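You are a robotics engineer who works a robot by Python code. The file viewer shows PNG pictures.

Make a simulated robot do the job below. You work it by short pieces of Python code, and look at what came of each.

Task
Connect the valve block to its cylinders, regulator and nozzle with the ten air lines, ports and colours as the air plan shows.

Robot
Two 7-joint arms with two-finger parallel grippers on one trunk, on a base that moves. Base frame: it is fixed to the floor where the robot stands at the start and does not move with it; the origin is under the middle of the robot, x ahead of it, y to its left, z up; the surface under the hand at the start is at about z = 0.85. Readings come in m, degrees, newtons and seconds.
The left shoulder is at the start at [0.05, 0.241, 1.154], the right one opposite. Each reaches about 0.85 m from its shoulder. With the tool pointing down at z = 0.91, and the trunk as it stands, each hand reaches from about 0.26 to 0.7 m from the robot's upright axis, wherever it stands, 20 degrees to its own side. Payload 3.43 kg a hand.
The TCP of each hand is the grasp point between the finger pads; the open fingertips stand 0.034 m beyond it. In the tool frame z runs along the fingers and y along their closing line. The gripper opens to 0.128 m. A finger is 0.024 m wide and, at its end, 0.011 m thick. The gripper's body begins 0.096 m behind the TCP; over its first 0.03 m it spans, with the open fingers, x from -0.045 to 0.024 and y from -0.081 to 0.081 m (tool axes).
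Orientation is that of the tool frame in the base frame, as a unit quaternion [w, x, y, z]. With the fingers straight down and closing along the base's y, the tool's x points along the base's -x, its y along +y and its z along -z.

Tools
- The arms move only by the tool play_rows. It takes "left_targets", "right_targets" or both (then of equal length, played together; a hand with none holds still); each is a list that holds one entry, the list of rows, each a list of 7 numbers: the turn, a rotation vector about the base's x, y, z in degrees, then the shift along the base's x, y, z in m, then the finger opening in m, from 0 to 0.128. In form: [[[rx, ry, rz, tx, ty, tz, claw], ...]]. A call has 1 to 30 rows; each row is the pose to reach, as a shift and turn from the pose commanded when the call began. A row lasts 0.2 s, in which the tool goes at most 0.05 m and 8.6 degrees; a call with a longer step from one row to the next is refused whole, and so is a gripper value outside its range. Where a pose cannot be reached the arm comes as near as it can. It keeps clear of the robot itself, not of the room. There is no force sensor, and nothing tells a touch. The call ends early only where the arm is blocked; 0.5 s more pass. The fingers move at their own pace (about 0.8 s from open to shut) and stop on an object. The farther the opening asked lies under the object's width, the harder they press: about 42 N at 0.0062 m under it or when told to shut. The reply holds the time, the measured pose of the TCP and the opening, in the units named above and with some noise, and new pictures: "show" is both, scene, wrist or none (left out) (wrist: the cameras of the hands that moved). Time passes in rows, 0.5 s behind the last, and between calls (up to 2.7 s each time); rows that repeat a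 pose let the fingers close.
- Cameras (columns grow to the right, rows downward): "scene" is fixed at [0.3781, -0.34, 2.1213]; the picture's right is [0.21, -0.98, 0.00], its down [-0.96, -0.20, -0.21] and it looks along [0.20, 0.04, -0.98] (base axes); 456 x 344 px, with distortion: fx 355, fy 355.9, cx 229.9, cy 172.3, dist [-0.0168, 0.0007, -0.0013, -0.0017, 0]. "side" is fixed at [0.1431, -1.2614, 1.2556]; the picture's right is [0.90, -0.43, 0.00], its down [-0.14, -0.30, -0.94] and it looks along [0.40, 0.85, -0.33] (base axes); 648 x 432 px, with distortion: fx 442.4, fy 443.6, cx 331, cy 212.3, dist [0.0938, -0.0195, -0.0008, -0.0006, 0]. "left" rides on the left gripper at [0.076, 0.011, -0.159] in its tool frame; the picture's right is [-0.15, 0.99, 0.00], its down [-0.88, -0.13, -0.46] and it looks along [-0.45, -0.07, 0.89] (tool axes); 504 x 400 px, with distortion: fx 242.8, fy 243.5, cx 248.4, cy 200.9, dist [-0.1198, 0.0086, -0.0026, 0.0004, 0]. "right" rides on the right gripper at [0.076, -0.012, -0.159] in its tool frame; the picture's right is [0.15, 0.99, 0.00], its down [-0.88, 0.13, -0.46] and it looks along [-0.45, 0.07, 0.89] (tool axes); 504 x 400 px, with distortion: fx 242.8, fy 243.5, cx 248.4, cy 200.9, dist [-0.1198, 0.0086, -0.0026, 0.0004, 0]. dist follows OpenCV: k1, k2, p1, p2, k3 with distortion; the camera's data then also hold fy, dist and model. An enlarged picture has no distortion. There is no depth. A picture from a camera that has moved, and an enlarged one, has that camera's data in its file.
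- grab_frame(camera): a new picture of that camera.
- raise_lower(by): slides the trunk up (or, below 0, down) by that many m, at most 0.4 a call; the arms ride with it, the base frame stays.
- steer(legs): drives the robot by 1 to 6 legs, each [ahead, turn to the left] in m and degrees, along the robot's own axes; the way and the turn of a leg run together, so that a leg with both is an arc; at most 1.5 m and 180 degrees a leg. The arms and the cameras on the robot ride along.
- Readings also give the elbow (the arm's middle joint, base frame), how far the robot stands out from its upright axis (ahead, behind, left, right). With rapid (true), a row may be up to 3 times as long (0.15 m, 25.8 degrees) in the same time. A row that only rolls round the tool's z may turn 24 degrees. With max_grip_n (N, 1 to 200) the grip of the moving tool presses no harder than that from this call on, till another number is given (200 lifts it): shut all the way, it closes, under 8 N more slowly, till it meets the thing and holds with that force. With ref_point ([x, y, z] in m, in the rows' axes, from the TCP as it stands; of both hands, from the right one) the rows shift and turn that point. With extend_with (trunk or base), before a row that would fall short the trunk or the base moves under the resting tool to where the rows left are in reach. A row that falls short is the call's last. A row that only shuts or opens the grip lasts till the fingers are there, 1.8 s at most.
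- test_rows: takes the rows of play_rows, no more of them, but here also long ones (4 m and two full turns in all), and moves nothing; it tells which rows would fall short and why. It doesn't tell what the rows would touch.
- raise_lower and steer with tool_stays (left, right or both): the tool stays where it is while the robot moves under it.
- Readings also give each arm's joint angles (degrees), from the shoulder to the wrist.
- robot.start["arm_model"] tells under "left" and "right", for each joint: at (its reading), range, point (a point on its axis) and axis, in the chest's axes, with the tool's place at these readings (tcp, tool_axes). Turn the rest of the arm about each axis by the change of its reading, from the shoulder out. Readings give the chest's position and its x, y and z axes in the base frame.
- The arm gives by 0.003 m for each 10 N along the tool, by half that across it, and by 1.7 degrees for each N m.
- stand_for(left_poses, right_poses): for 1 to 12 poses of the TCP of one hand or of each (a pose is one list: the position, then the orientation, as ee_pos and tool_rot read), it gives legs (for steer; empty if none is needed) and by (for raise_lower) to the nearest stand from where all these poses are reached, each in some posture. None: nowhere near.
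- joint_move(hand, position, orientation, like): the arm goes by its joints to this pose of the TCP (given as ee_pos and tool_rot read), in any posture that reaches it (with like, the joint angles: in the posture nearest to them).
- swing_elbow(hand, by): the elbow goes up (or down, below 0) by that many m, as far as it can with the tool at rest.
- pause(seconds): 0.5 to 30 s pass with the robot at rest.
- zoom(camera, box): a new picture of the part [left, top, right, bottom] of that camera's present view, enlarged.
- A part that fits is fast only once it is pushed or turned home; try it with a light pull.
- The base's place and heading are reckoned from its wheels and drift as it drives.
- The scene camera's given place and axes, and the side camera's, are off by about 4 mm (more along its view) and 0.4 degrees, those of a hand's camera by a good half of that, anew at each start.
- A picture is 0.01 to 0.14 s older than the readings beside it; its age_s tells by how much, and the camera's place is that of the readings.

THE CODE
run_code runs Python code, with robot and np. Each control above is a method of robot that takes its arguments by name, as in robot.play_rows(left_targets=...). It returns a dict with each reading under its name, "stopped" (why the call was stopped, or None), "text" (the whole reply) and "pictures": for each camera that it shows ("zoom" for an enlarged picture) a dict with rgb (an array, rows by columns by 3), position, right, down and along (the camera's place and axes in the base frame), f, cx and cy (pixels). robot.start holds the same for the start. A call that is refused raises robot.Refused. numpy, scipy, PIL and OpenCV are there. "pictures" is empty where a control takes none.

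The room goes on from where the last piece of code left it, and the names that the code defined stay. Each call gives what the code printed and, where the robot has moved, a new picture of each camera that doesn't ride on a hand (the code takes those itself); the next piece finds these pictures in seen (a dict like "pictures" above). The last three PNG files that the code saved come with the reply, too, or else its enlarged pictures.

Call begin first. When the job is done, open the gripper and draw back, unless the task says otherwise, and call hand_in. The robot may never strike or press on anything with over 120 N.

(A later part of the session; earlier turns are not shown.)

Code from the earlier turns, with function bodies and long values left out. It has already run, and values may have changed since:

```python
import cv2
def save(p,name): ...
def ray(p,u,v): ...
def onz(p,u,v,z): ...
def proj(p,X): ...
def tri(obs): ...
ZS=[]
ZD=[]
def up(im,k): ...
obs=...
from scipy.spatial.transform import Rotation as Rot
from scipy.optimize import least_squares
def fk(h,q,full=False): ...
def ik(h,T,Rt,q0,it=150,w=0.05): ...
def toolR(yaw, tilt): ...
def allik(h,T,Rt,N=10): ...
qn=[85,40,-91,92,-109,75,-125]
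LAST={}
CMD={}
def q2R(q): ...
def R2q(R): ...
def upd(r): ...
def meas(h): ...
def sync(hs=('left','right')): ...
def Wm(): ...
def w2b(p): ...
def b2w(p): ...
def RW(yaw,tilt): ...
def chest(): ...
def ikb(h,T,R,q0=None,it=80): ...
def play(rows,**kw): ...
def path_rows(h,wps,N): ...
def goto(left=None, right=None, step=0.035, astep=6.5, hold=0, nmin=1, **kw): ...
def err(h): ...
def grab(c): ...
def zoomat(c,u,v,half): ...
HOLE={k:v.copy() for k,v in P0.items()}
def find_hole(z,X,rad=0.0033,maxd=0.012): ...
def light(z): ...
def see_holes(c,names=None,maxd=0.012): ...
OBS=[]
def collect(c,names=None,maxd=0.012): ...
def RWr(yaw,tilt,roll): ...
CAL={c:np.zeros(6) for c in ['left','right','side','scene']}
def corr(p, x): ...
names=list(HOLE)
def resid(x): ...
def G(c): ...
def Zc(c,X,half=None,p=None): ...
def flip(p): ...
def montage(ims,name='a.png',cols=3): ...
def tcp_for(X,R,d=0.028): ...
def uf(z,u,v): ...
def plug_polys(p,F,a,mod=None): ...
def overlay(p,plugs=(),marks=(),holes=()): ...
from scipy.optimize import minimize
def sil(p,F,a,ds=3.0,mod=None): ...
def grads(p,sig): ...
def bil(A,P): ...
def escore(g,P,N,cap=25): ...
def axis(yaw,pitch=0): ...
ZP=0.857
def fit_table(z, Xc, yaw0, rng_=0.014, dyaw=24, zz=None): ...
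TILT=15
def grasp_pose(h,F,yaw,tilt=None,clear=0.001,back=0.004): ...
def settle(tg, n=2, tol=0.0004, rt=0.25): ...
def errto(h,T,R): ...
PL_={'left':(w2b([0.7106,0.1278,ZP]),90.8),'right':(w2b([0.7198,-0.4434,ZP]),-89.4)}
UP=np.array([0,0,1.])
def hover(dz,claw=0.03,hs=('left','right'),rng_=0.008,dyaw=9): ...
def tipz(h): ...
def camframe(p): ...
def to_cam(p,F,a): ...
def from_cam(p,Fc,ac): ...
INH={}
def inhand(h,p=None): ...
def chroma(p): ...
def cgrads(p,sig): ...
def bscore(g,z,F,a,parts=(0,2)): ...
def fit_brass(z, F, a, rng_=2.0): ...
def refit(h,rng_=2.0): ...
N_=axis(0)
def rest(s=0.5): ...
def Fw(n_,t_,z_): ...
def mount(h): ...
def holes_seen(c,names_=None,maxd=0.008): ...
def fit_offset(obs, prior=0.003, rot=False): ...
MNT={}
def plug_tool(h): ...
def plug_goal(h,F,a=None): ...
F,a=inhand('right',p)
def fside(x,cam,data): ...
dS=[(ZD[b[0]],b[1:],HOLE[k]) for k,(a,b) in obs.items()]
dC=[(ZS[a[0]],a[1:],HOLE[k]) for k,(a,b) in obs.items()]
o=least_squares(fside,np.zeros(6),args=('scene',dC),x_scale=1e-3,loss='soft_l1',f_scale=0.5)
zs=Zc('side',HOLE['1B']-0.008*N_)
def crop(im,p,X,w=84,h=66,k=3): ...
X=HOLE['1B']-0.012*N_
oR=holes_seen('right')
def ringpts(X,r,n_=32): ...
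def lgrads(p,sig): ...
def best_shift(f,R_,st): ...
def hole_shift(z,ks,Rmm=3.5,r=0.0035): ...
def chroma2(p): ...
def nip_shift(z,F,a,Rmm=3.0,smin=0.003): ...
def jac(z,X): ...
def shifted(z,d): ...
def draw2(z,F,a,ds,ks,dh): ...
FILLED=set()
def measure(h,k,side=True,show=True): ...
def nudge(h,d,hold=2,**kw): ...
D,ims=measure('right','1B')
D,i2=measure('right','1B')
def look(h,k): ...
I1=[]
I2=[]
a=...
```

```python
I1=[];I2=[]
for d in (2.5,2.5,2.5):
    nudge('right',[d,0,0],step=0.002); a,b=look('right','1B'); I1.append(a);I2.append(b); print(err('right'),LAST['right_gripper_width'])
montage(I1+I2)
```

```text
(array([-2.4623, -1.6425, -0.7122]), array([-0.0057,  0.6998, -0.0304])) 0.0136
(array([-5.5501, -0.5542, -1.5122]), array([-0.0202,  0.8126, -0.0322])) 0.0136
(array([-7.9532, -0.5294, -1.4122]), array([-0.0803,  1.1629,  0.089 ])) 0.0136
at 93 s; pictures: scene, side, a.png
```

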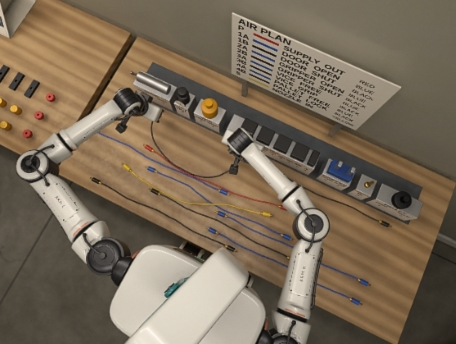

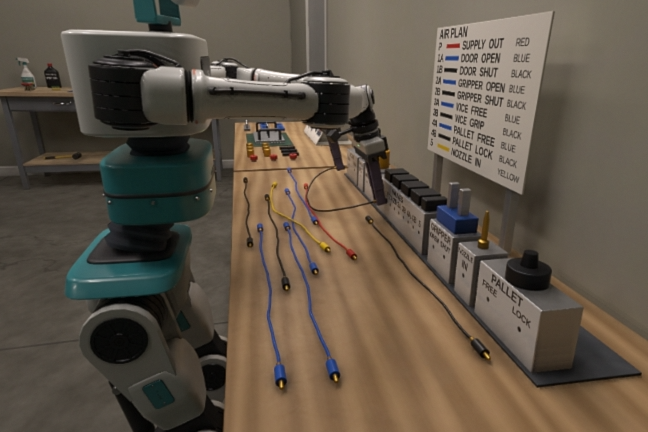

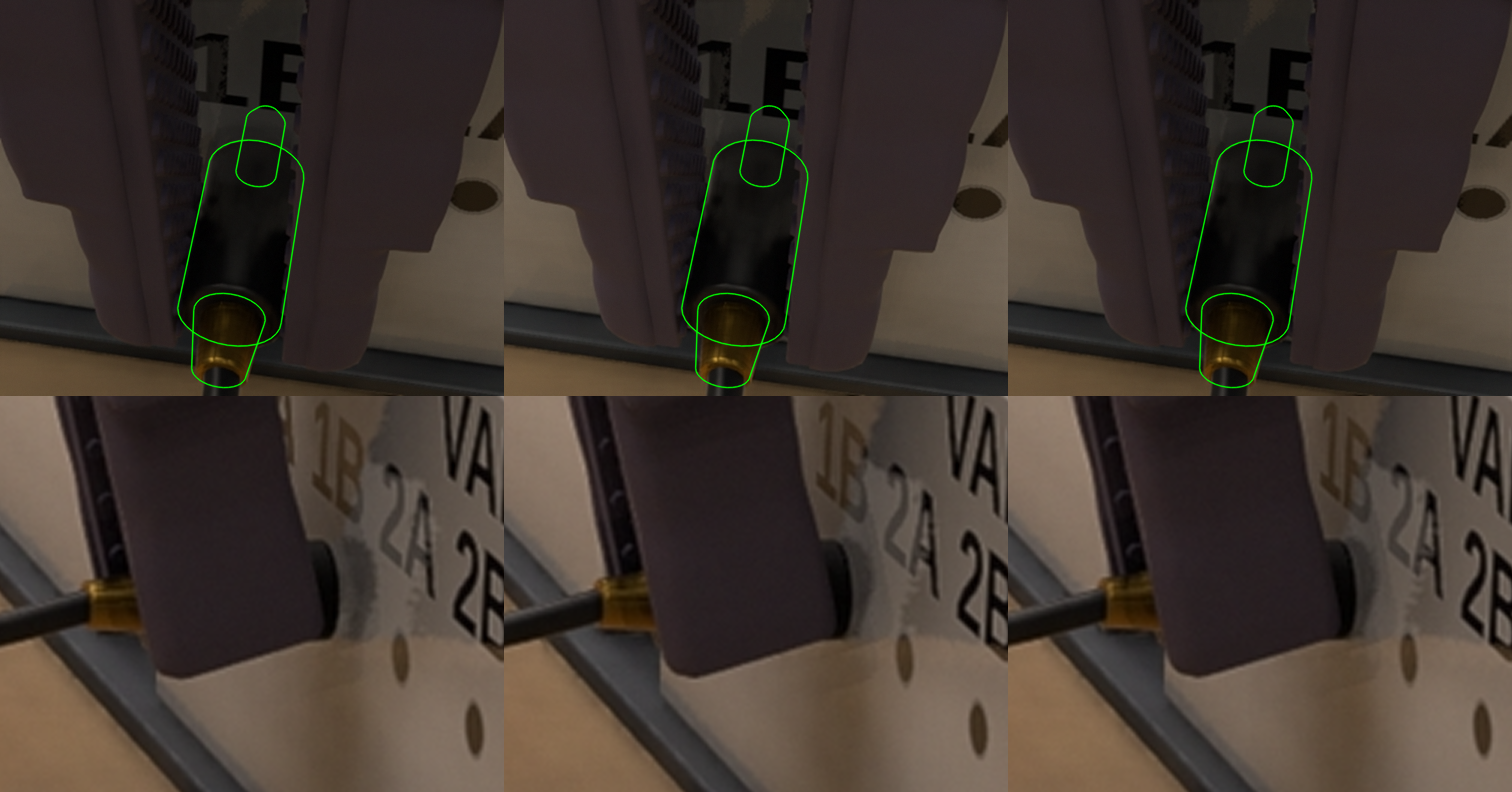

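```python
I1=[];I2=[]
for d in (-8.5,-2.5):
    nudge('right',[d,0,0],step=0.002); a,b=look('right','1B'); I1.append(a);I2.append(b); print(err('right'),LAST['right_gripper_width'])
nudge('right',[7.5,0,0],step=0.002);nudge('right',[-4.5,0,0],step=0.002)
goto(right=(None,None,0.021),hold=2)
a,b=look('right','1B'); I1.append(a);I2.append(b); print(err('right'),LAST['right_gripper_width'])
montage(I1+I2)
```

```text
(array([-0.0345, -0.678 , -1.9122]), array([ 0.2108,  0.0253, -0.1315])) 0.0136
(array([ 2.7788, -0.2883, -0.9122]), array([ 0.1125, -0.2165, -0.0298])) 0.0136
(array([ 0.9209, -0.7189, -0.9122]), array([ 0.0835,  0.1235, -0.148 ])) 0.0206
at 99 s; pictures: scene, side, a.png
```

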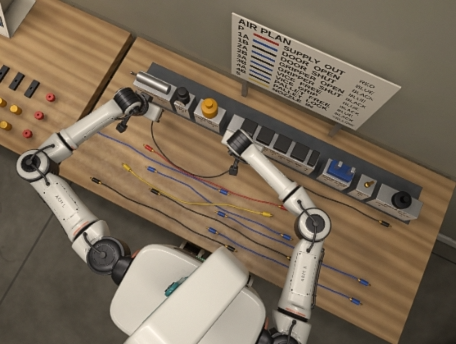

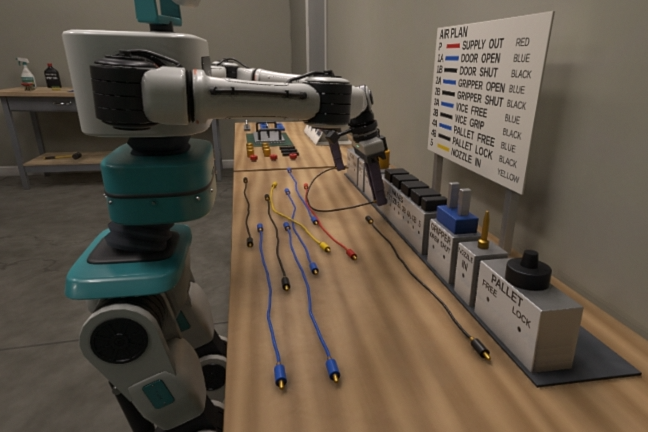

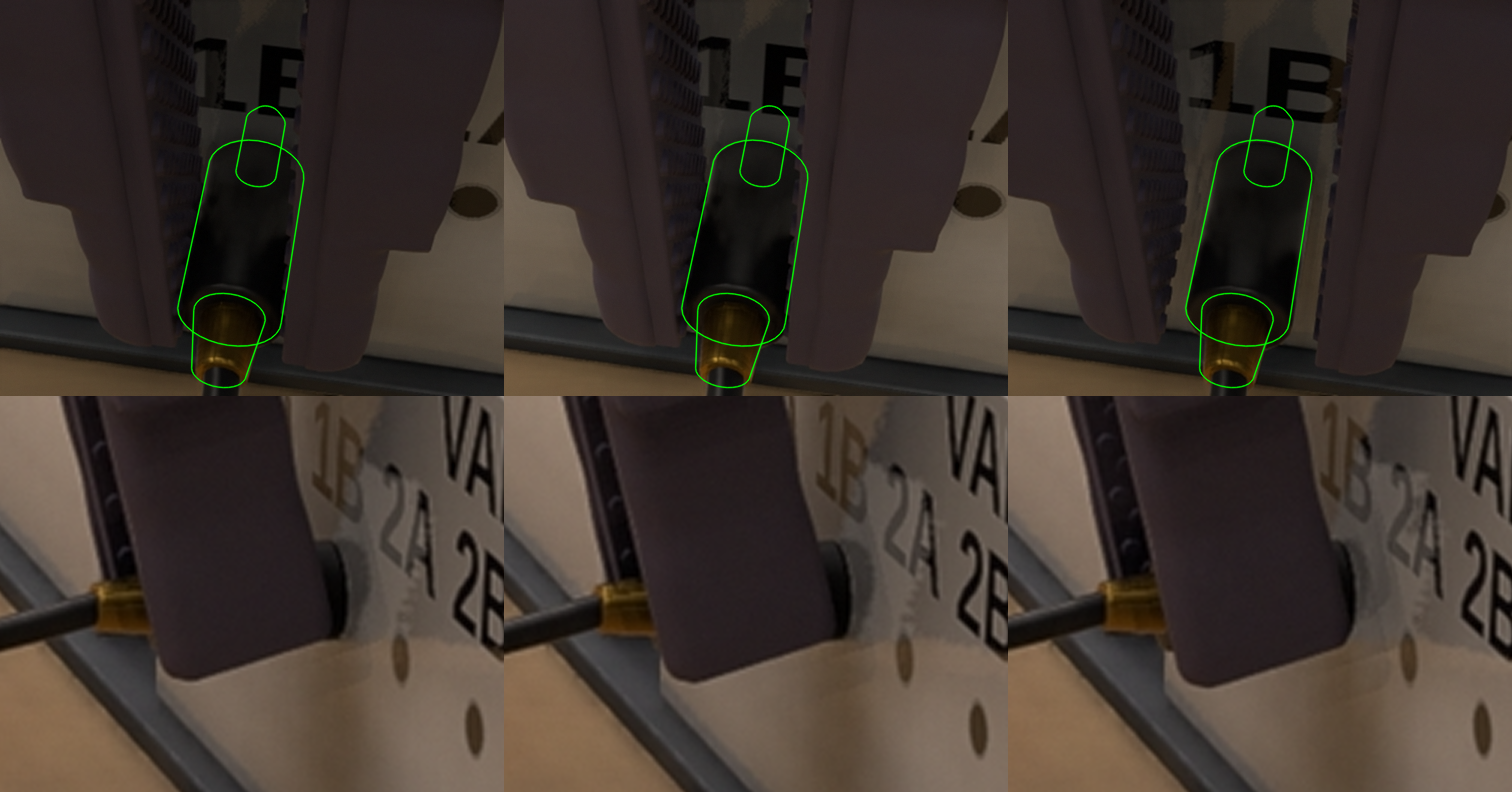

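```python
def withdraw(h,d=0.07):
    T,R=CMD[h]; goto(**{h:(T-d*R[:,2],None,None)},step=0.015)
FILLED.add('1B')
withdraw('right')
goto(right=(Fw(0.60,-0.40,1.08),RW(-20,TILT),0.03))
def align(h,k,side=True,via=True):
    if via: goto(**{h:(*plug_goal(h,HOLE[k]-0.024*N_+0.03*UP),None)},step=0.025)
    goto(**{h:(*plug_goal(h,HOLE[k]-0.020*N_),None)},step=0.01,hold=2); rest()
    out=[]
    for i in range(3):
        D,ims=measure(h,k,side)
        if i==0: out=ims
        if np.hypot(D[1],D[2])<0.3 or i==2: break
        assert np.hypot(D[1],D[2])<7
        nudge(h,[0,-D[1],-D[2]]); rest()
    return D,ims,out
D,ims,i0=align('left','DS')
print(LAST['left_joint angles'])
montage(i0+ims)
```

```text
left DS: tip-hole (n,t,z) mm [-6.29 -1.96 -1.97] corr [ 0.2 -2.3 -3.2] res 0.5 | wrist hole [2.1 1.9] 0.74 nip [-0.4  0.1] 0.39 | side hole [0.1 0.6] 0.47 nip [1.  4.2] 0.49 | axis [1.    0.007 0.006]
left DS: tip-hole (n,t,z) mm [-6.31  0.32  0.17] corr [ 0.7 -1.  -1.2] res 0.6 | wrist hole [0.6 0.3] 0.75 nip [-0.4  0.1] 0.40 | side hole [0.1 0.7] 0.48 nip [1.3 2. ] 0.49 | axis [1.    0.007 0.004]
left DS: tip-hole (n,t,z) mm [-6.33  0.25  0.16] corr [ 0.7 -1.1 -1.2] res 0.6 | wrist hole [0.7 0.3] 0.75 nip [-0.4  0.1] 0.40 | side hole [0.1 0.7] 0.48 nip [1.3 2. ] 0.49 | axis [1.    0.007 0.004]
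[84.1, 70.6, -90.4, 93.1, -98.6, 70.6, -154.9]
at 107 s; pictures: scene, side, a.png
```

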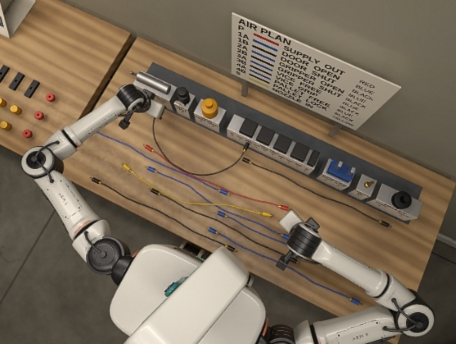

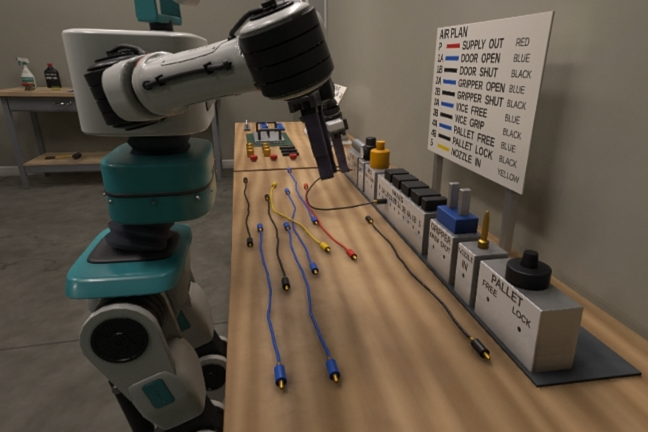

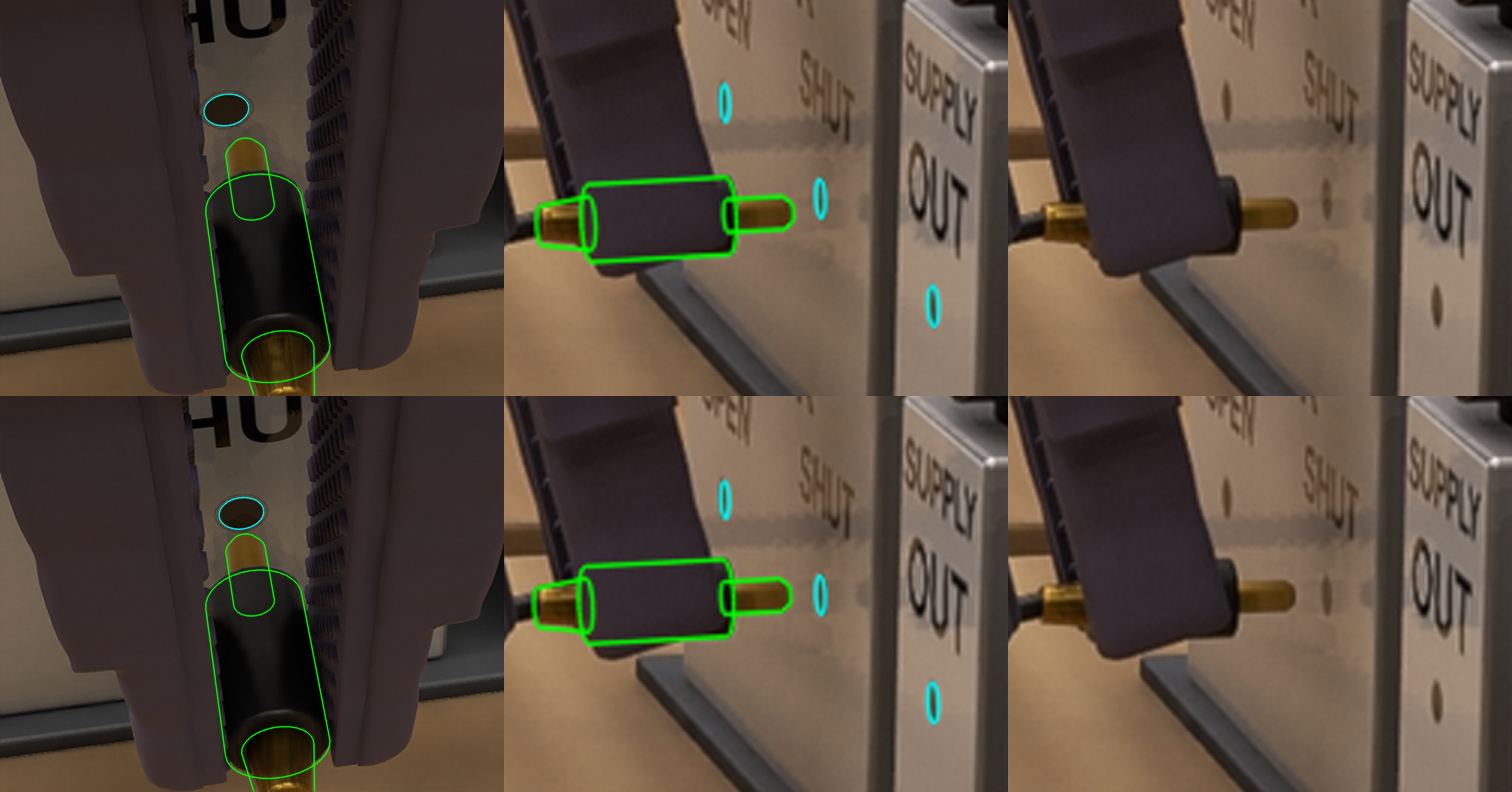

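```python
keys=sorted(set((a[0],a[4]) for a in OBS))
OC=[(corr(z,CAL[c]),names.index(k),uv,keys.index((c,tm))) for c,k,z,uv,tm in OBS]
def rowpts(x): return np.array([w2b([x[0]+x[1]*(tt+0.2),tt,x[2]]) for tt in x[3:23]])
def f2(x):
    H=rowpts(x); off=x[23:].reshape(-1,6); r=[]
    for q,i,uv,j in OC:
        d=H[i]-q['position']-off[j,:3]; d=d+np.cross(off[j,3:],d); dep=d@q['along']
        r+=[(d@q['right']-(uv[0]-q['cx'])/q['f']*dep)*1e4,(d@q['down']-(uv[1]-q['cy'])/q['f']*dep)*1e4]
    return np.r_[r,off[:,:3].ravel()/0.001,off[:,3:].ravel()/0.002]
x0=np.r_[0.8127,0,0.898,[b2w(HOLE[k])[1] for k in names],np.zeros(6*len(keys))]
o=least_squares(f2,x0,x_scale=1e-3,loss='soft_l1'); print(o.x[:3],o.fun[:2*len(OC)].std()/10); print((o.x[3:23]-o.x[8]).round(4),o.x[8])
for k,X in zip(names,rowpts(o.x)): HOLE[k]=X
dS=[(ZD[b[0]],b[1:],HOLE[k]) for k,(a,b) in obs.items()]
o=least_squares(fside,np.zeros(6),args=('side',dS),x_scale=1e-3,loss='soft_l1',f_scale=0.5); CAL['side']=o.x; print(np.abs(o.fun[:-6]).max())
D,ims=measure('left','DS')
montage(ims)
```

```text
[ 0.8124 -0.0006  0.8986] 0.04731055497635533
[ 0.3608  0.2807  0.2007  0.1248  0.0769  0.     -0.0319 -0.0638 -0.0957 -0.1276 -0.1594 -0.1913 -0.2231 -0.255  -0.2868 -0.3634 -0.4111 -0.4866 -0.566
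 -0.6455] -0.06960392262179806
1.3606789513338144
left DS: tip-hole (n,t,z) mm [-6.62  0.26  0.39] corr [ 1.7 -0.3 -2. ] res 0.1 | wrist hole [-0.2  0.2] 0.75 nip [-0.4  0.1] 0.40 | side hole [-0.1  0.4] 0.53 nip [1.7 2.4] 0.49 | axis [1.    0.007 0.004]
at 107 s; pictures: a.png
```

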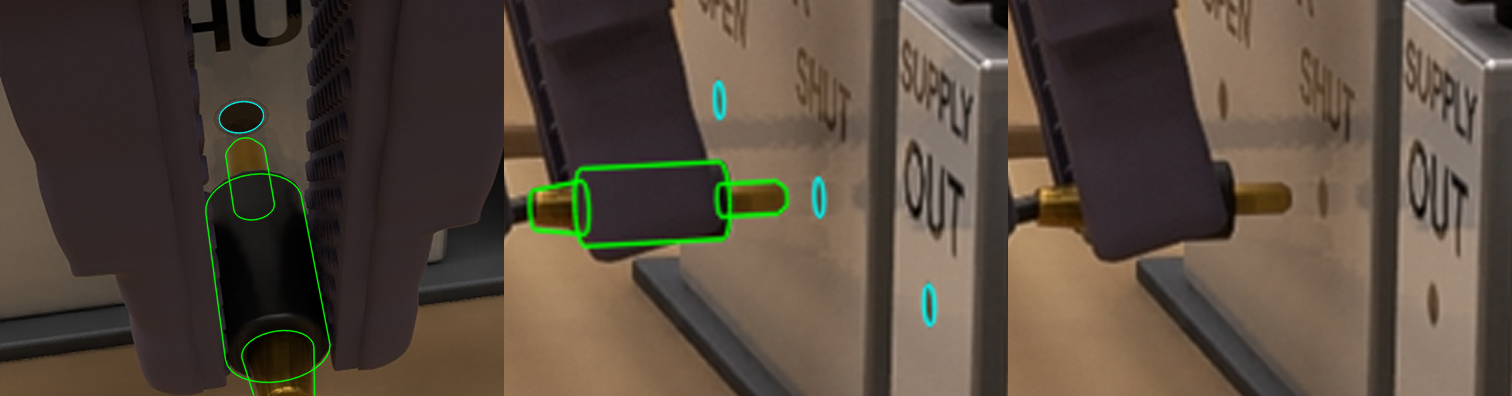

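```python
def push(h,k,D,full=20.0):
    I1=[];I2=[]
    def snap(tag):
        e=err(h); print(f'  {tag}: give {(e[0]-e0[0]).round(1)} pitch {(e[1]-e0[1])[1]:.2f} yaw {(e[1]-e0[1])[2]:.2f} w {LAST[h+"_gripper_width"]}'); return (e[1]-e0[1])[1]
    def pic():
        a,b=look(h,k); I1.append(a);I2.append(b)
    e0=err(h)
    nudge(h,[-D[0]+5,-D[1],-D[2]],step=0.002); pch=snap('in 5'); pic()
    if pch>0.58:
        nudge(h,[D[0]-5,0,0],step=0.003); print('BLOCKED?'); return False,I1+I2
    nudge(h,[full-5,0,0],step=0.002); snap('home'); pic()
    nudge(h,[9.3-full,0,0],step=0.002); pch=snap('pull'); pic()
    nudge(h,[16.5-9.3,0,0],step=0.002,hold=1); nudge(h,[-4,0,0],step=0.002); snap('rest')
    return True,I1+I2
ok,ims=push('left','DS',D)
montage(ims)
```

```text
in 5: give [-2.6  0.2  1. ] pitch 0.25 yaw 0.25 w 0.0137
  home: give [-7.7 -0.3  2.9] pitch 1.04 yaw 0.13 w 0.0137
  pull: give [ 2.7 -1.2  1.7] pitch -0.33 yaw 0.25 w 0.0137
  rest: give [-0.2 -1.1  2. ] pitch 0.13 yaw 0.13 w 0.0137
at 115 s; pictures: scene, side, a.png
```

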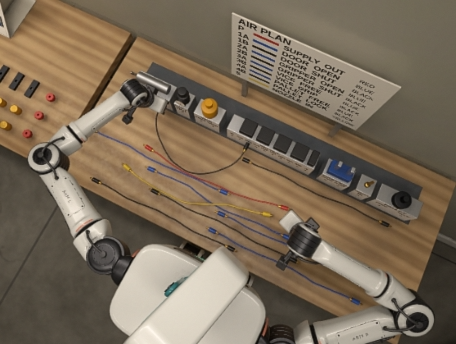

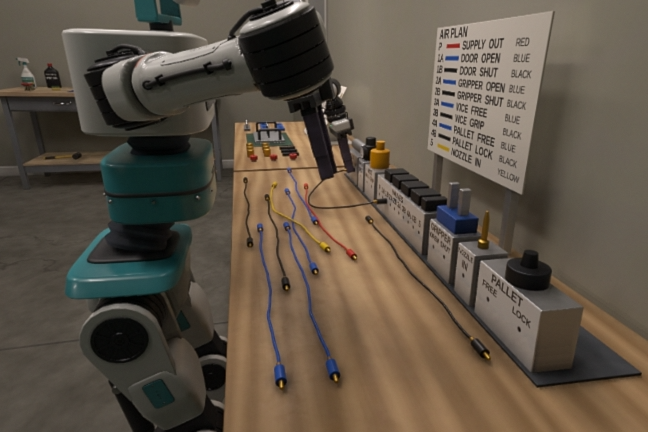

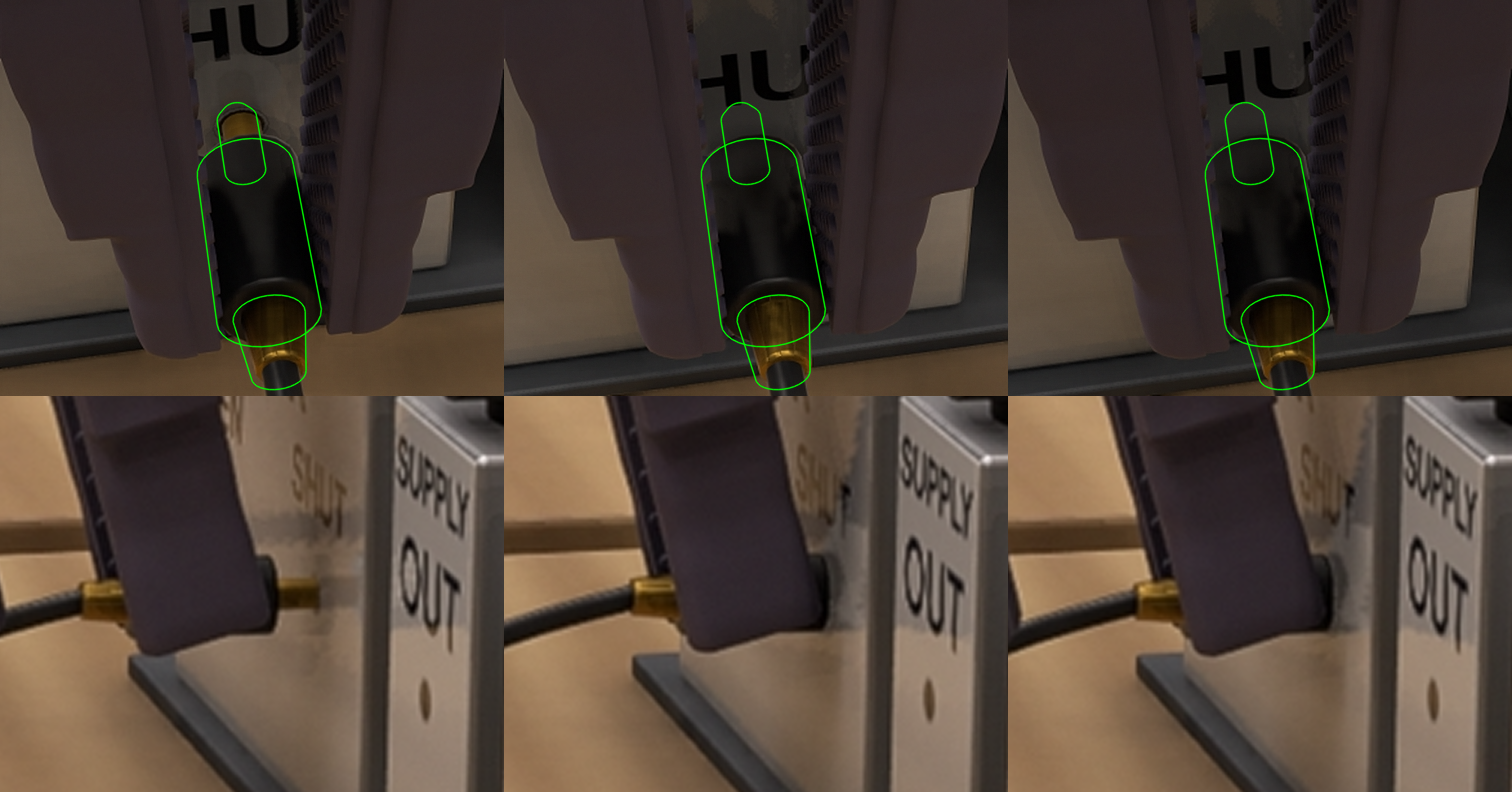

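```python
def release(h,k,d=0.07):
    goto(**{h:(None,None,0.021)},hold=2); FILLED.add(k); withdraw(h,d)
release('left','DS')
goto(left=(Fw(0.64,0.0,1.05),RW(30,TILT),0.03),right=(Fw(0.64,-0.60,1.06),RW(-40,TILT),0.03),hold=2)
cs=[corr(z,CAL['scene']) for z in ZS]; cd=[corr(z,CAL['side']) for z in ZD]
for nm,a,b in [('knob top',(cs[2],1308-912,170),(cd[2],1673-1296,150)),('nozzle tip',(cs[2],1176-912,98),(cd[2],1571-1296,52)),('sol5 front right',(cs[1],882-456,256),(cd[1],1022-648,172)),('pallet corner',(cs[2],1358-912,251),(cd[2],1701-1296,291)),('vice top',(cs[0],360,152),(cd[0],303,56)),('reg top',(cs[0],238,97),(cd[0],256,37))]:
    X,e=tri([a,b]);print(nm,b2w(X),np.round(e,4))
zk=Zc('side',Fw(0.84,-0.677,0.95),half=70)
montage([flip(G('left')),flip(G('right')),flip(Zc('left',Fw(0.77,-0.14,0.87))),flip(Zc('right',Fw(0.80,-0.68,0.90),half=70))],cols=2)
```

```text
knob top [ 0.842  -0.6748  0.9928] [0.0006 0.0006]
nozzle tip [ 0.8425 -0.5564  1.0121] [0.0003 0.0003]
sol5 front right [ 0.8172 -0.3673  0.9727] [0.0001 0.0001]
pallet corner [ 0.814  -0.7507  0.9487] [0.001 0.001]
vice top [0.8427 0.0305 1.0222] [0.0001 0.0001]
reg top [0.8432 0.1312 1.0163] [0.0003 0.0003]
at 120 s; pictures: scene, side, a.png
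```

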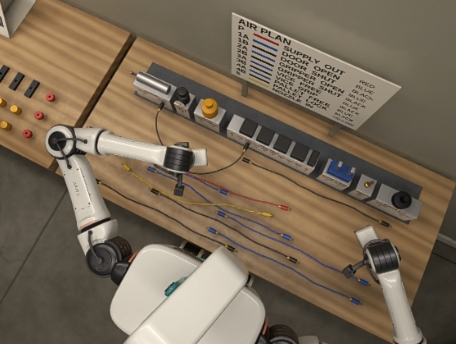

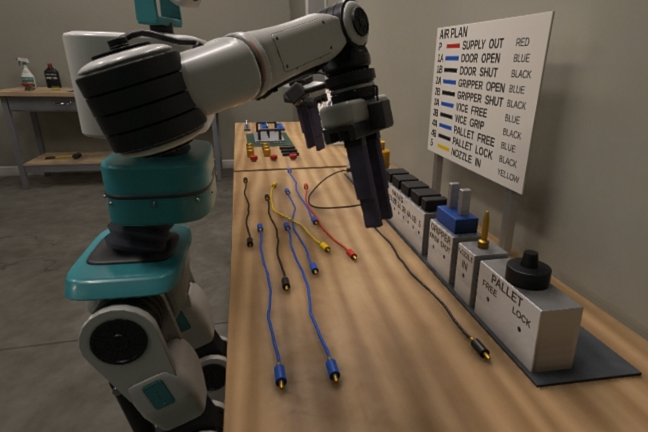

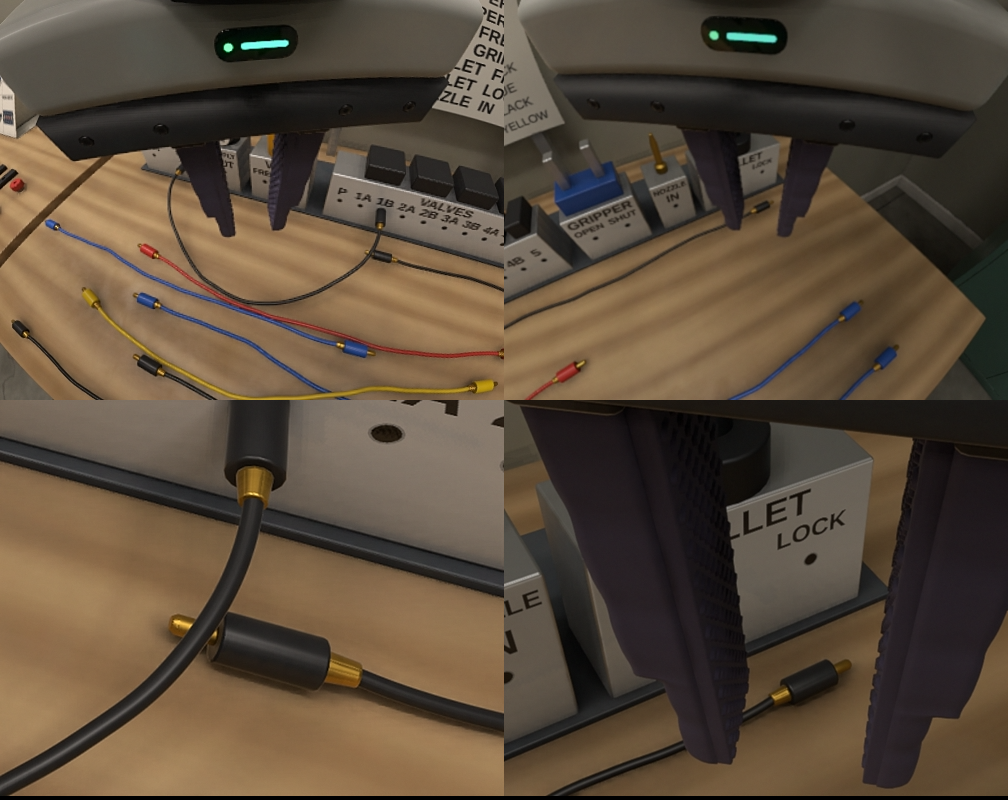

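```python
goto(left=(Fw(0.73,-0.17,0.99),RW(0,25),0.09),right=(Fw(0.73,-0.66,0.97),RW(0,25),0.09),hold=2); rest()
ims=[]
for h,C,yw in (('left',Fw(0.768,-0.151,ZP),90),('right',Fw(0.771,-0.69,ZP),-90)):
    z=Zc(h,C); F,y_,sc=fit_table(z,C,yw); PL_[h]=(F,y_); print(h,b2w(F),y_,sc)
    z=Zc(h,C-0.02*axis(yw)+0.01*N_,half=60); c=b2w(C)
    M=[Fw(n_,c[1]-np.sign(yw)*d,zz) for d in(0.03,0.05) for n_,zz in((0.76,0.8525),(0.77,0.8525),(0.78,0.8525),(0.80,0.85),(0.8124,0.854))]
    ims.append(overlay(z,[(F,axis(y_))],marks=M))
montage(ims)
```

```text
left [ 0.7633 -0.139   0.857 ] 91.23285269534777 0.4420889914035797
right [ 0.7736 -0.7072  0.857 ] -89.21117660827173 0.3708076477050781
at 122 s; pictures: scene, side, a.png
```

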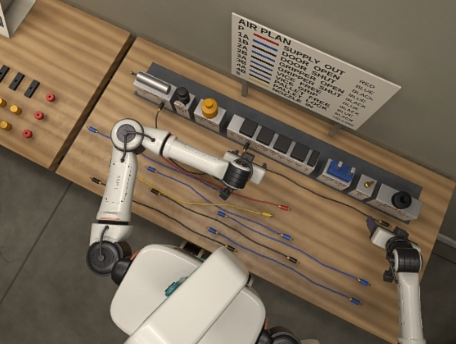

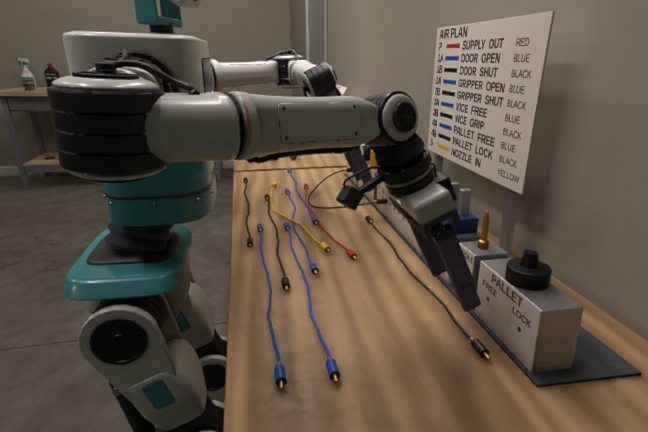

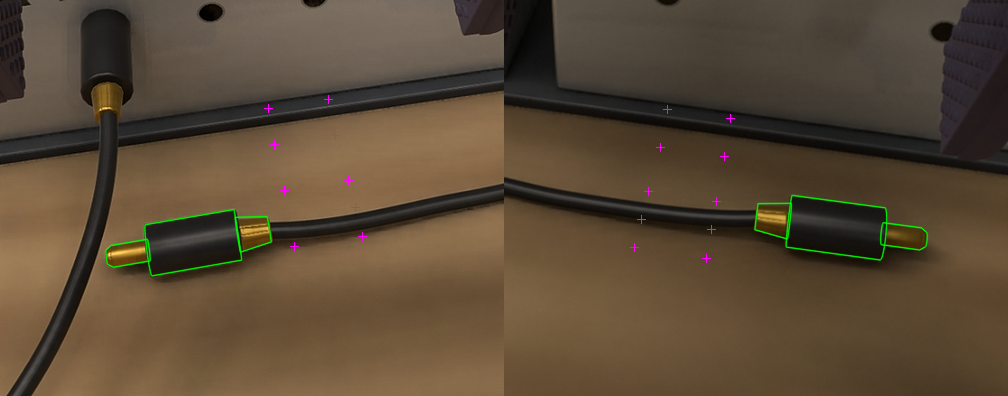

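```python
Rs=RW(0,25)
def corner_pose(n_,t_,z_,R): return Fw(n_,t_,z_)-R@np.array([0.012,0,0.034])
TL=corner_pose(0.774,-0.188,0.8515,Rs);TR=corner_pose(0.779,-0.661,0.8515,Rs)
goto(left=(None,None,0.002),right=(None,None,0.002),hold=3)
goto(left=(TL-0.05*Rs[:,2],Rs,None),right=(TR-0.05*Rs[:,2],Rs,None),step=0.02,hold=1)
goto(left=(TL,Rs,None),right=(TR,Rs,None),step=0.008,hold=1)
print(err('left'),err('right'),tipz('left'),tipz('right'))
ims=[flip(Zc('left',Fw(0.77,-0.18,0.855),half=60)),flip(Zc('right',Fw(0.775,-0.67,0.855),half=60))]
goto(left=(TL-0.075*N_,Rs,None),right=(TR-0.08*N_,Rs,None),step=0.006,hold=1)
print(err('left'),err('right'),tipz('left'),tipz('right'))
goto(left=(CMD['left'][0]+0.012*N_,None,None),right=(CMD['right'][0]+0.012*N_,None,None),step=0.006)
goto(left=(CMD['left'][0]+0.09*UP,None,None),right=(CMD['right'][0]+0.09*UP,None,None),step=0.02,hold=1)
ims+=[flip(G('left')),flip(G('right'))]
montage(ims,cols=2)
```

```text
(array([ 1.6616, -1.5063, -0.0859]), array([0.0801, 0.1028, 0.1183])) (array([ 0.7376, -1.6299, -0.9859]), array([-0.1033, -0.033 , -0.0388])) 0.8514079480118472 0.8505161967679601
(array([ 2.296 , -0.9009, -0.5859]), array([ 0.108 , -0.1192,  0.1244])) (array([ 1.4696, -0.4196, -0.1859]), array([-0.1033, -0.033 , -0.0388])) 0.8509215304905219 0.8513161967679601
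at 134 s; pictures: scene, side, a.png
```

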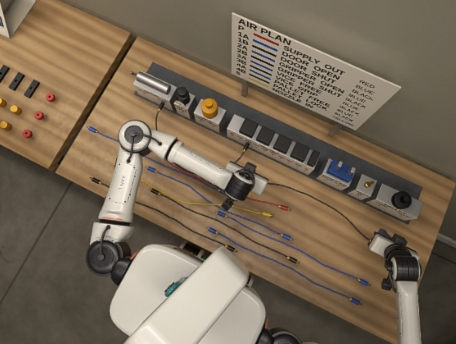

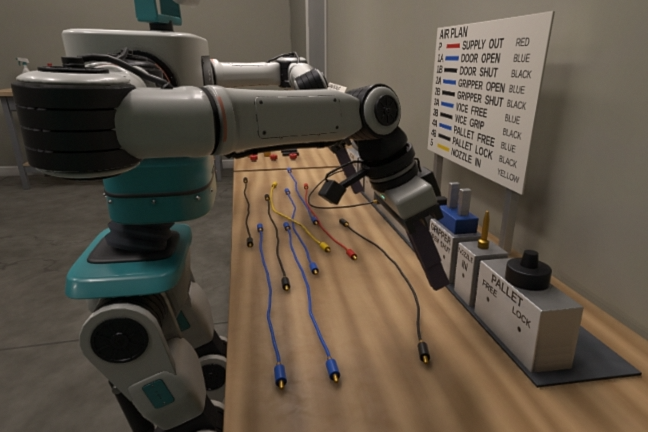

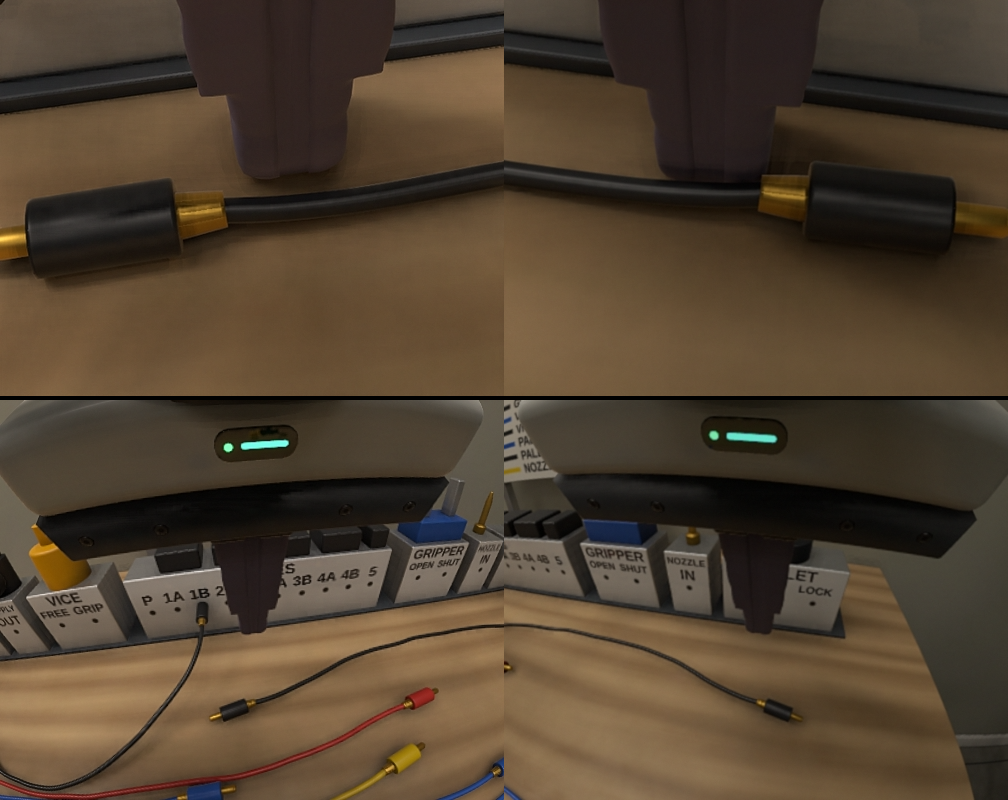

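```python
YOFF={'left':0.0004,'right':0.0016}
HS=('left','right')
def debias(hs=HS,g=0.3):
    for h in hs:
        T,R=meas(h);Tc,Rc=CMD[h]
        if np.linalg.norm(T-Tc)<0.006:
            CMD[h]=(Tc+g*(T-Tc),Rot.from_rotvec(g*Rot.from_matrix(R@Rc.T).as_rotvec()).as_matrix()@Rc)
        else: print('far from command',h,err(h))
def smooth(p):
    h=p['cam'];T,R=CMD[h];o,M=MNT[h]; q=dict(p); q['position']=T+R@o; q['right'],q['down'],q['along']=(R@M).T; return q
def Zs(h,X,half=42): return smooth(Zc(h,X,half,p=smooth(G(h))))
def hover(dz,claw=0.03,hs=HS,rng_=0.008,dyaw=9,step=0.03):
    tg={h:grasp_pose(h,*PL_[h]) for h in hs}
    goto(**{h:(T+UP*dz,R,claw) for h,(T,R) in tg.items()},hold=3,step=step); debias(hs)
    ims=[]
    for h in hs:
        F,yw=PL_[h]; C=F-0.013*axis(yw); z=Zs(h,C); F2,y2,sc=fit_table(z,C,yw,rng_,dyaw)
        print(h,'plug',b2w(F2),round(y2,1),'score',round(sc,2),'moved',(b2w(F2-F)*1000).round(1),'err',err(h)[0].round(1))
        PL_[h]=(F2,y2); ims.append(overlay(z,[(F2,axis(y2))]))
    return ims
def setplug(h,n_,t_,yaw): PL_[h]=(Fw(n_,t_,ZP)+0.013*axis(yaw),yaw)
pl=G('left');pr=G('right')
a=b2w(onz(pl,503-233,399-309,ZP));b=b2w(onz(pr,503-274,399-309,ZP));print(a,b)
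setplug('left',a[0],a[1],103);setplug('right',b[0],b[1],-103)
goto(left=(Fw(0.68,-0.17,1.0),RW(40,TILT),0.03),right=(Fw(0.68,-0.66,1.0),RW(-40,TILT),0.03),hold=2);debias()
ims=hover(0.08,rng_=0.012,dyaw=21)+hover(0.025,rng_=0.004,dyaw=3)
print(LAST['left_joint angles'],LAST['right_joint angles'])
montage(ims+[flip(G('left')),flip(G('right'))])
```

```text
[ 0.6936 -0.1604  0.857 ] [ 0.6911 -0.6886  0.857 ]
left plug [ 0.6891 -0.1461  0.857 ] 103.3 score 0.47 moved [-1.6  1.6  0. ] err [ 0.5 -0.4 -0.5]
right plug [ 0.6893 -0.7032  0.857 ] -104.6 score 0.38 moved [ 1.1 -1.9  0. ] err [ 0.1 -0.4 -0.7]
left plug [ 0.6898 -0.145   0.857 ] 103.4 score 0.44 moved [0.7 1.2 0. ] err [ 0.9  0.  -0.1]
right plug [ 0.6896 -0.7026  0.857 ] -104.6 score 0.33 moved [0.3 0.5 0. ] err [ 0.3 -0.9 -0.2]
[89.2, 8.6, -100.3, 82.6, -90.0, 94.6, -2.1] [79.1, 66.7, -86.9, 93.3, -105.9, 93.0, -48.9]
at 139 s; pictures: scene, side, a.png
```

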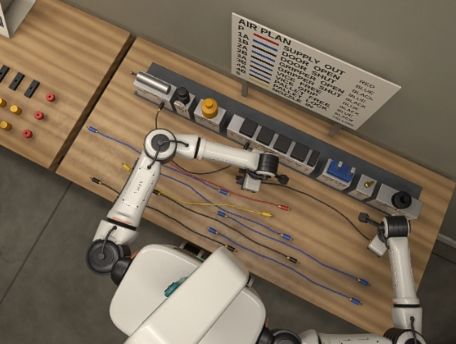

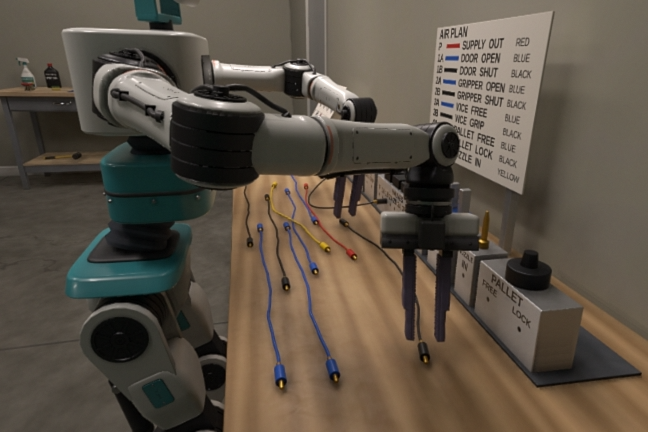

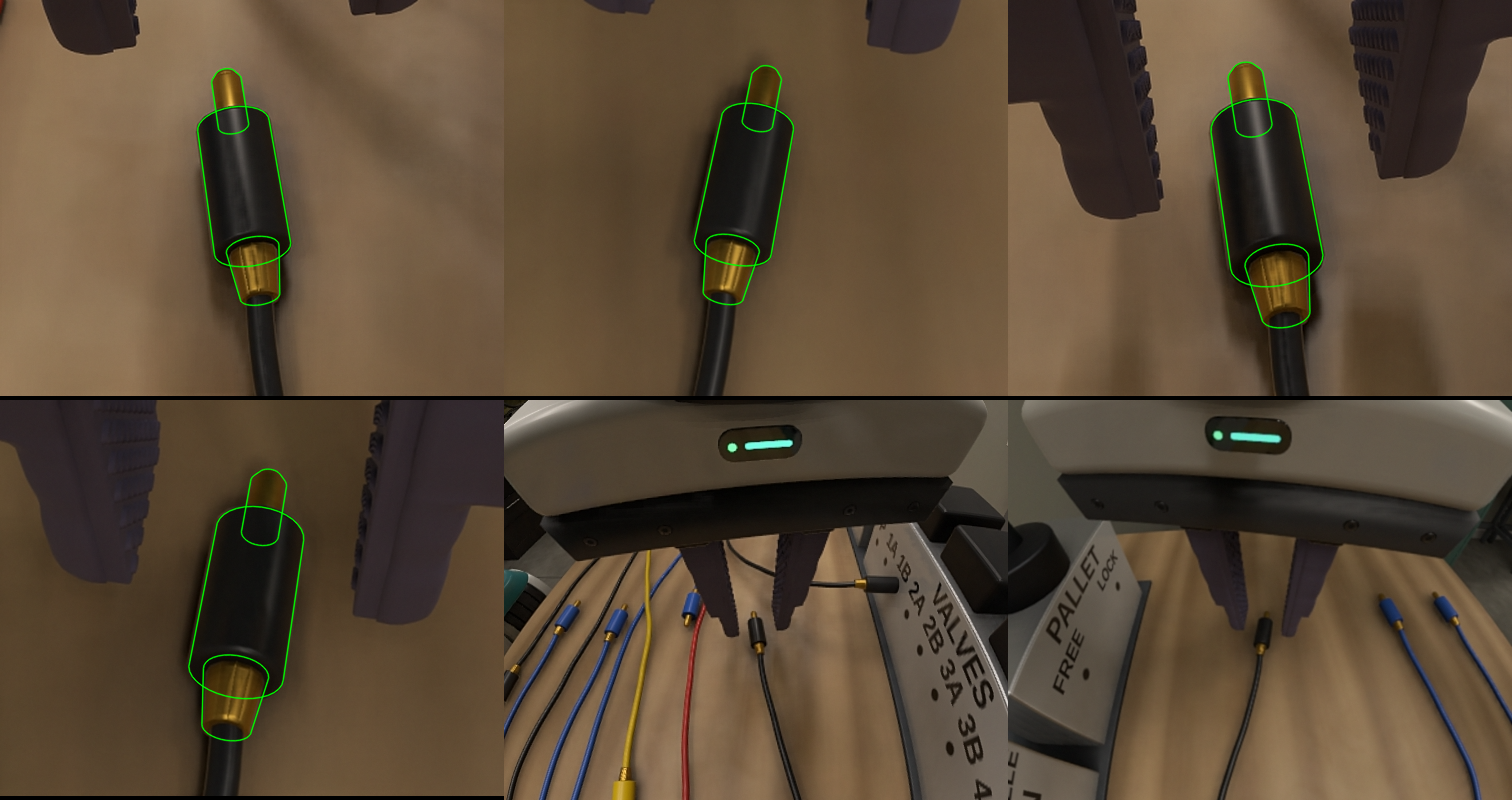

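```python
def grip(hs=HS,lift=0.045):
    tg={h:grasp_pose(h,*PL_[h],clear=0.0004) for h in hs}
    goto(**{h:(T,R,None) for h,(T,R) in tg.items()},hold=2,step=0.008)
    for h in hs:
        F,yw=PL_[h]; C=F-0.013*axis(yw); z=Zs(h,C); F2,y2,sc=fit_table(z,C,yw,0.002,0)
        T,R=CMD[h]; ft=R.T@(F2-T); at=R.T@axis(y2); print(h,'at grip',ft,at,round(sc,2),'tipz',round(tipz(h),4))
        ft[1]=YOFF[h]; at[1]=-0.003; at/=np.linalg.norm(at); o,M=MNT[h]; INH[h]=(M.T@(ft-o),M.T@at)
    goto(**{h:(None,None,0.018) for h in hs},hold=1); goto(**{h:(None,None,0.005) for h in hs},hold=3)
    goto(**{h:(CMD[h][0]+UP*lift,None,None) for h in hs},step=0.012,hold=2); debias(hs)
    ims=[]
    for h in hs:
        p=G(h);F,a=inhand(h,p); z=Zc(h,F-0.013*a,p=p); dp,s_=nip_shift(z,F,a,1.5); print(h,'width',LAST[h+'_gripper_width'],'nipple shift px',dp.round(1),round(s_,2)); ims.append(overlay(z,[(F,a)]))
    return ims
ims=grip()
def reach(h,k):
    T,R=plug_goal(h,HOLE[k]+0.009*N_); q,e,m=ikb(h,T,R,qn); print('reach',h,k,q.round(),round(e*1000,1),round(m))
reach('left','4B');reach('right','PL')
montage(ims)
```

```text
left at grip [-0.0154  0.0006  0.0345] [-0.9659 -0.0044  0.2588] 0.44 tipz 0.8507
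right at grip [-0.0169  0.001   0.0349] [-0.9659  0.0003  0.2588] 0.29 tipz 0.8505
left width 0.0137 nipple shift px [-3.1  2.6] 0.45
right width 0.0137 nipple shift px [-1.4 -1.6] 0.38
reach left 4B [  89.  -12.  -99.   55. -100.   77. -110.] 0.0 11
reach right PL [  82.   66.  -87.   74.  -94.   70. -171.] 9.2 1
at 145 s; pictures: scene, side, a.png
```

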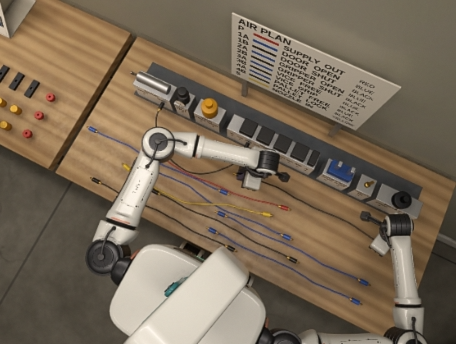

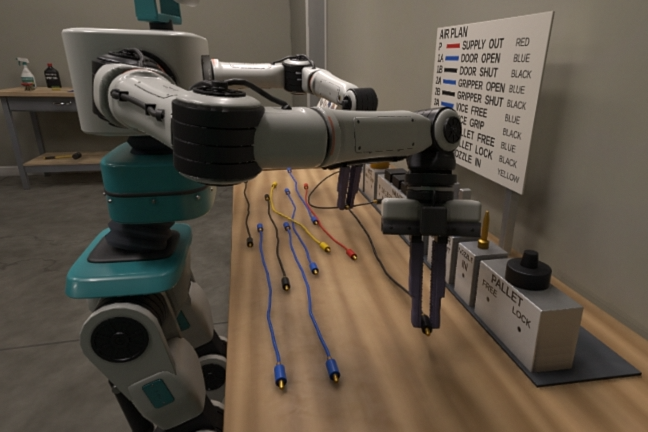

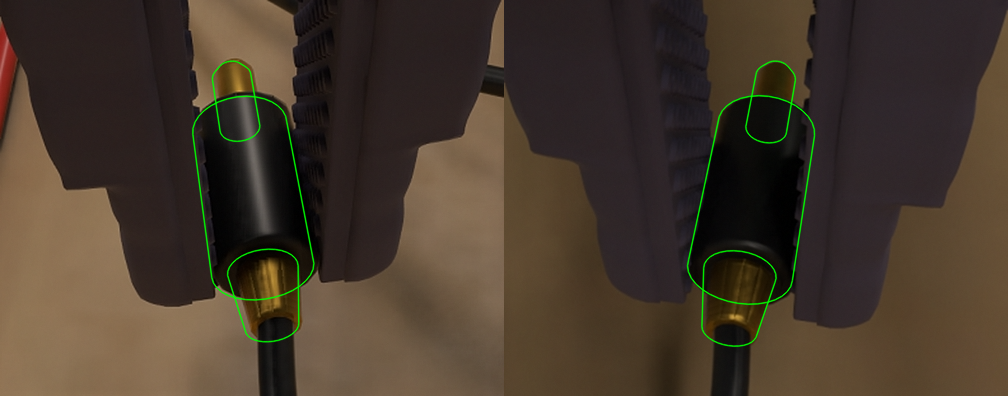

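```python
ROLL={k:0 for k in names}
def plug_goal(h,F,a=None,roll=0):
    a=axis(0) if a is None else a
    ft,at=plug_tool(h)
    yt=np.array([0,1.,0]); yt-=at*(yt@at); yt/=np.linalg.norm(yt)
    yw=np.cross(UP,a); yw/=np.linalg.norm(yw); yw=Rot.from_rotvec(a*roll,degrees=True).apply(yw)
    Rg=np.array([a,yw,np.cross(a,yw)]).T@np.array([at,yt,np.cross(at,yt)])
    return np.array(F)-Rg@ft,Rg
def reach(h,k,roll=None):
    T,R=plug_goal(h,HOLE[k]+0.009*N_,roll=ROLL[k] if roll is None else roll); q,e,m=ikb(h,T,R,qn); print('reach',h,k,roll,q.round(),round(e*1000,1),round(m))
for ro in (-8,-12,-18): reach('right','PL',ro)
for ro in (0,-8): reach('right','PF',ro)
for ro in (0,12,18): reach('left','DO',ro)
def both(l,r,**kw):
    # l, r: (n,t,z,yaw[,roll]) of the plug's front face
    a={}
    for h,v in (('left',l),('right',r)):
        if v is not None: a[h]=(*plug_goal(h,Fw(*v[:3]),axis(v[3]),v[4] if len(v)>4 else 0),None)
    kw.setdefault('step',0.02);kw.setdefault('astep',5)
    return goto(**a,**kw)
both((0.725,-0.165,0.92,75),(0.725,-0.715,0.92,-75))
both((0.755,-0.235,0.925,35),(0.755,-0.715,0.925,-35,-8))
both((0.775,-0.3245,0.925,0),(0.775,-0.715,0.925,0,-14),hold=2); debias()
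print(LAST['left_joint angles'],LAST['right_joint angles'],err('left'),err('right'))
montage([flip(G('left')),flip(G('right'))])
```

```text
reach right PL -8 [  87.   66.  -94.   80. -102.   70. -165.] 0.0 7
reach right PL -12 [  89.   65.  -97.   82. -106.   71. -161.] 0.0 11
reach right PL -18 [  91.   63. -101.   85. -112.   73. -156.] 0.0 16
reach right PF 0 [  84.   64.  -90.   85.  -98.   71. -158.] 0.0 14
reach right PF -8 [  88.   61.  -96.   89. -105.   73. -151.] 0.0 21
reach left DO 0 [  81.   69.  -86.   75.  -94.   70. -171.] 8.1 1
reach left DO 12 [  88.   67.  -96.   83. -106.   71. -161.] 0.0 11
reach left DO 18 [  90.   65. -100.   86. -112.   73. -156.] 0.0 16
[93.0, -7.9, -98.3, 69.4, -98.8, 79.9, -100.2] [82.6, 72.9, -86.3, 95.5, -111.0, 78.1, -157.8] (array([ 0.3203, -0.3928,  0.7369]), array([-0.0107,  0.1226,  0.0188])) (array([ 0.4877,  0.1696, -1.2467]), array([0.1371, 0.0543, 0.0598]))
at 151 s; pictures: scene, side, a.png
```

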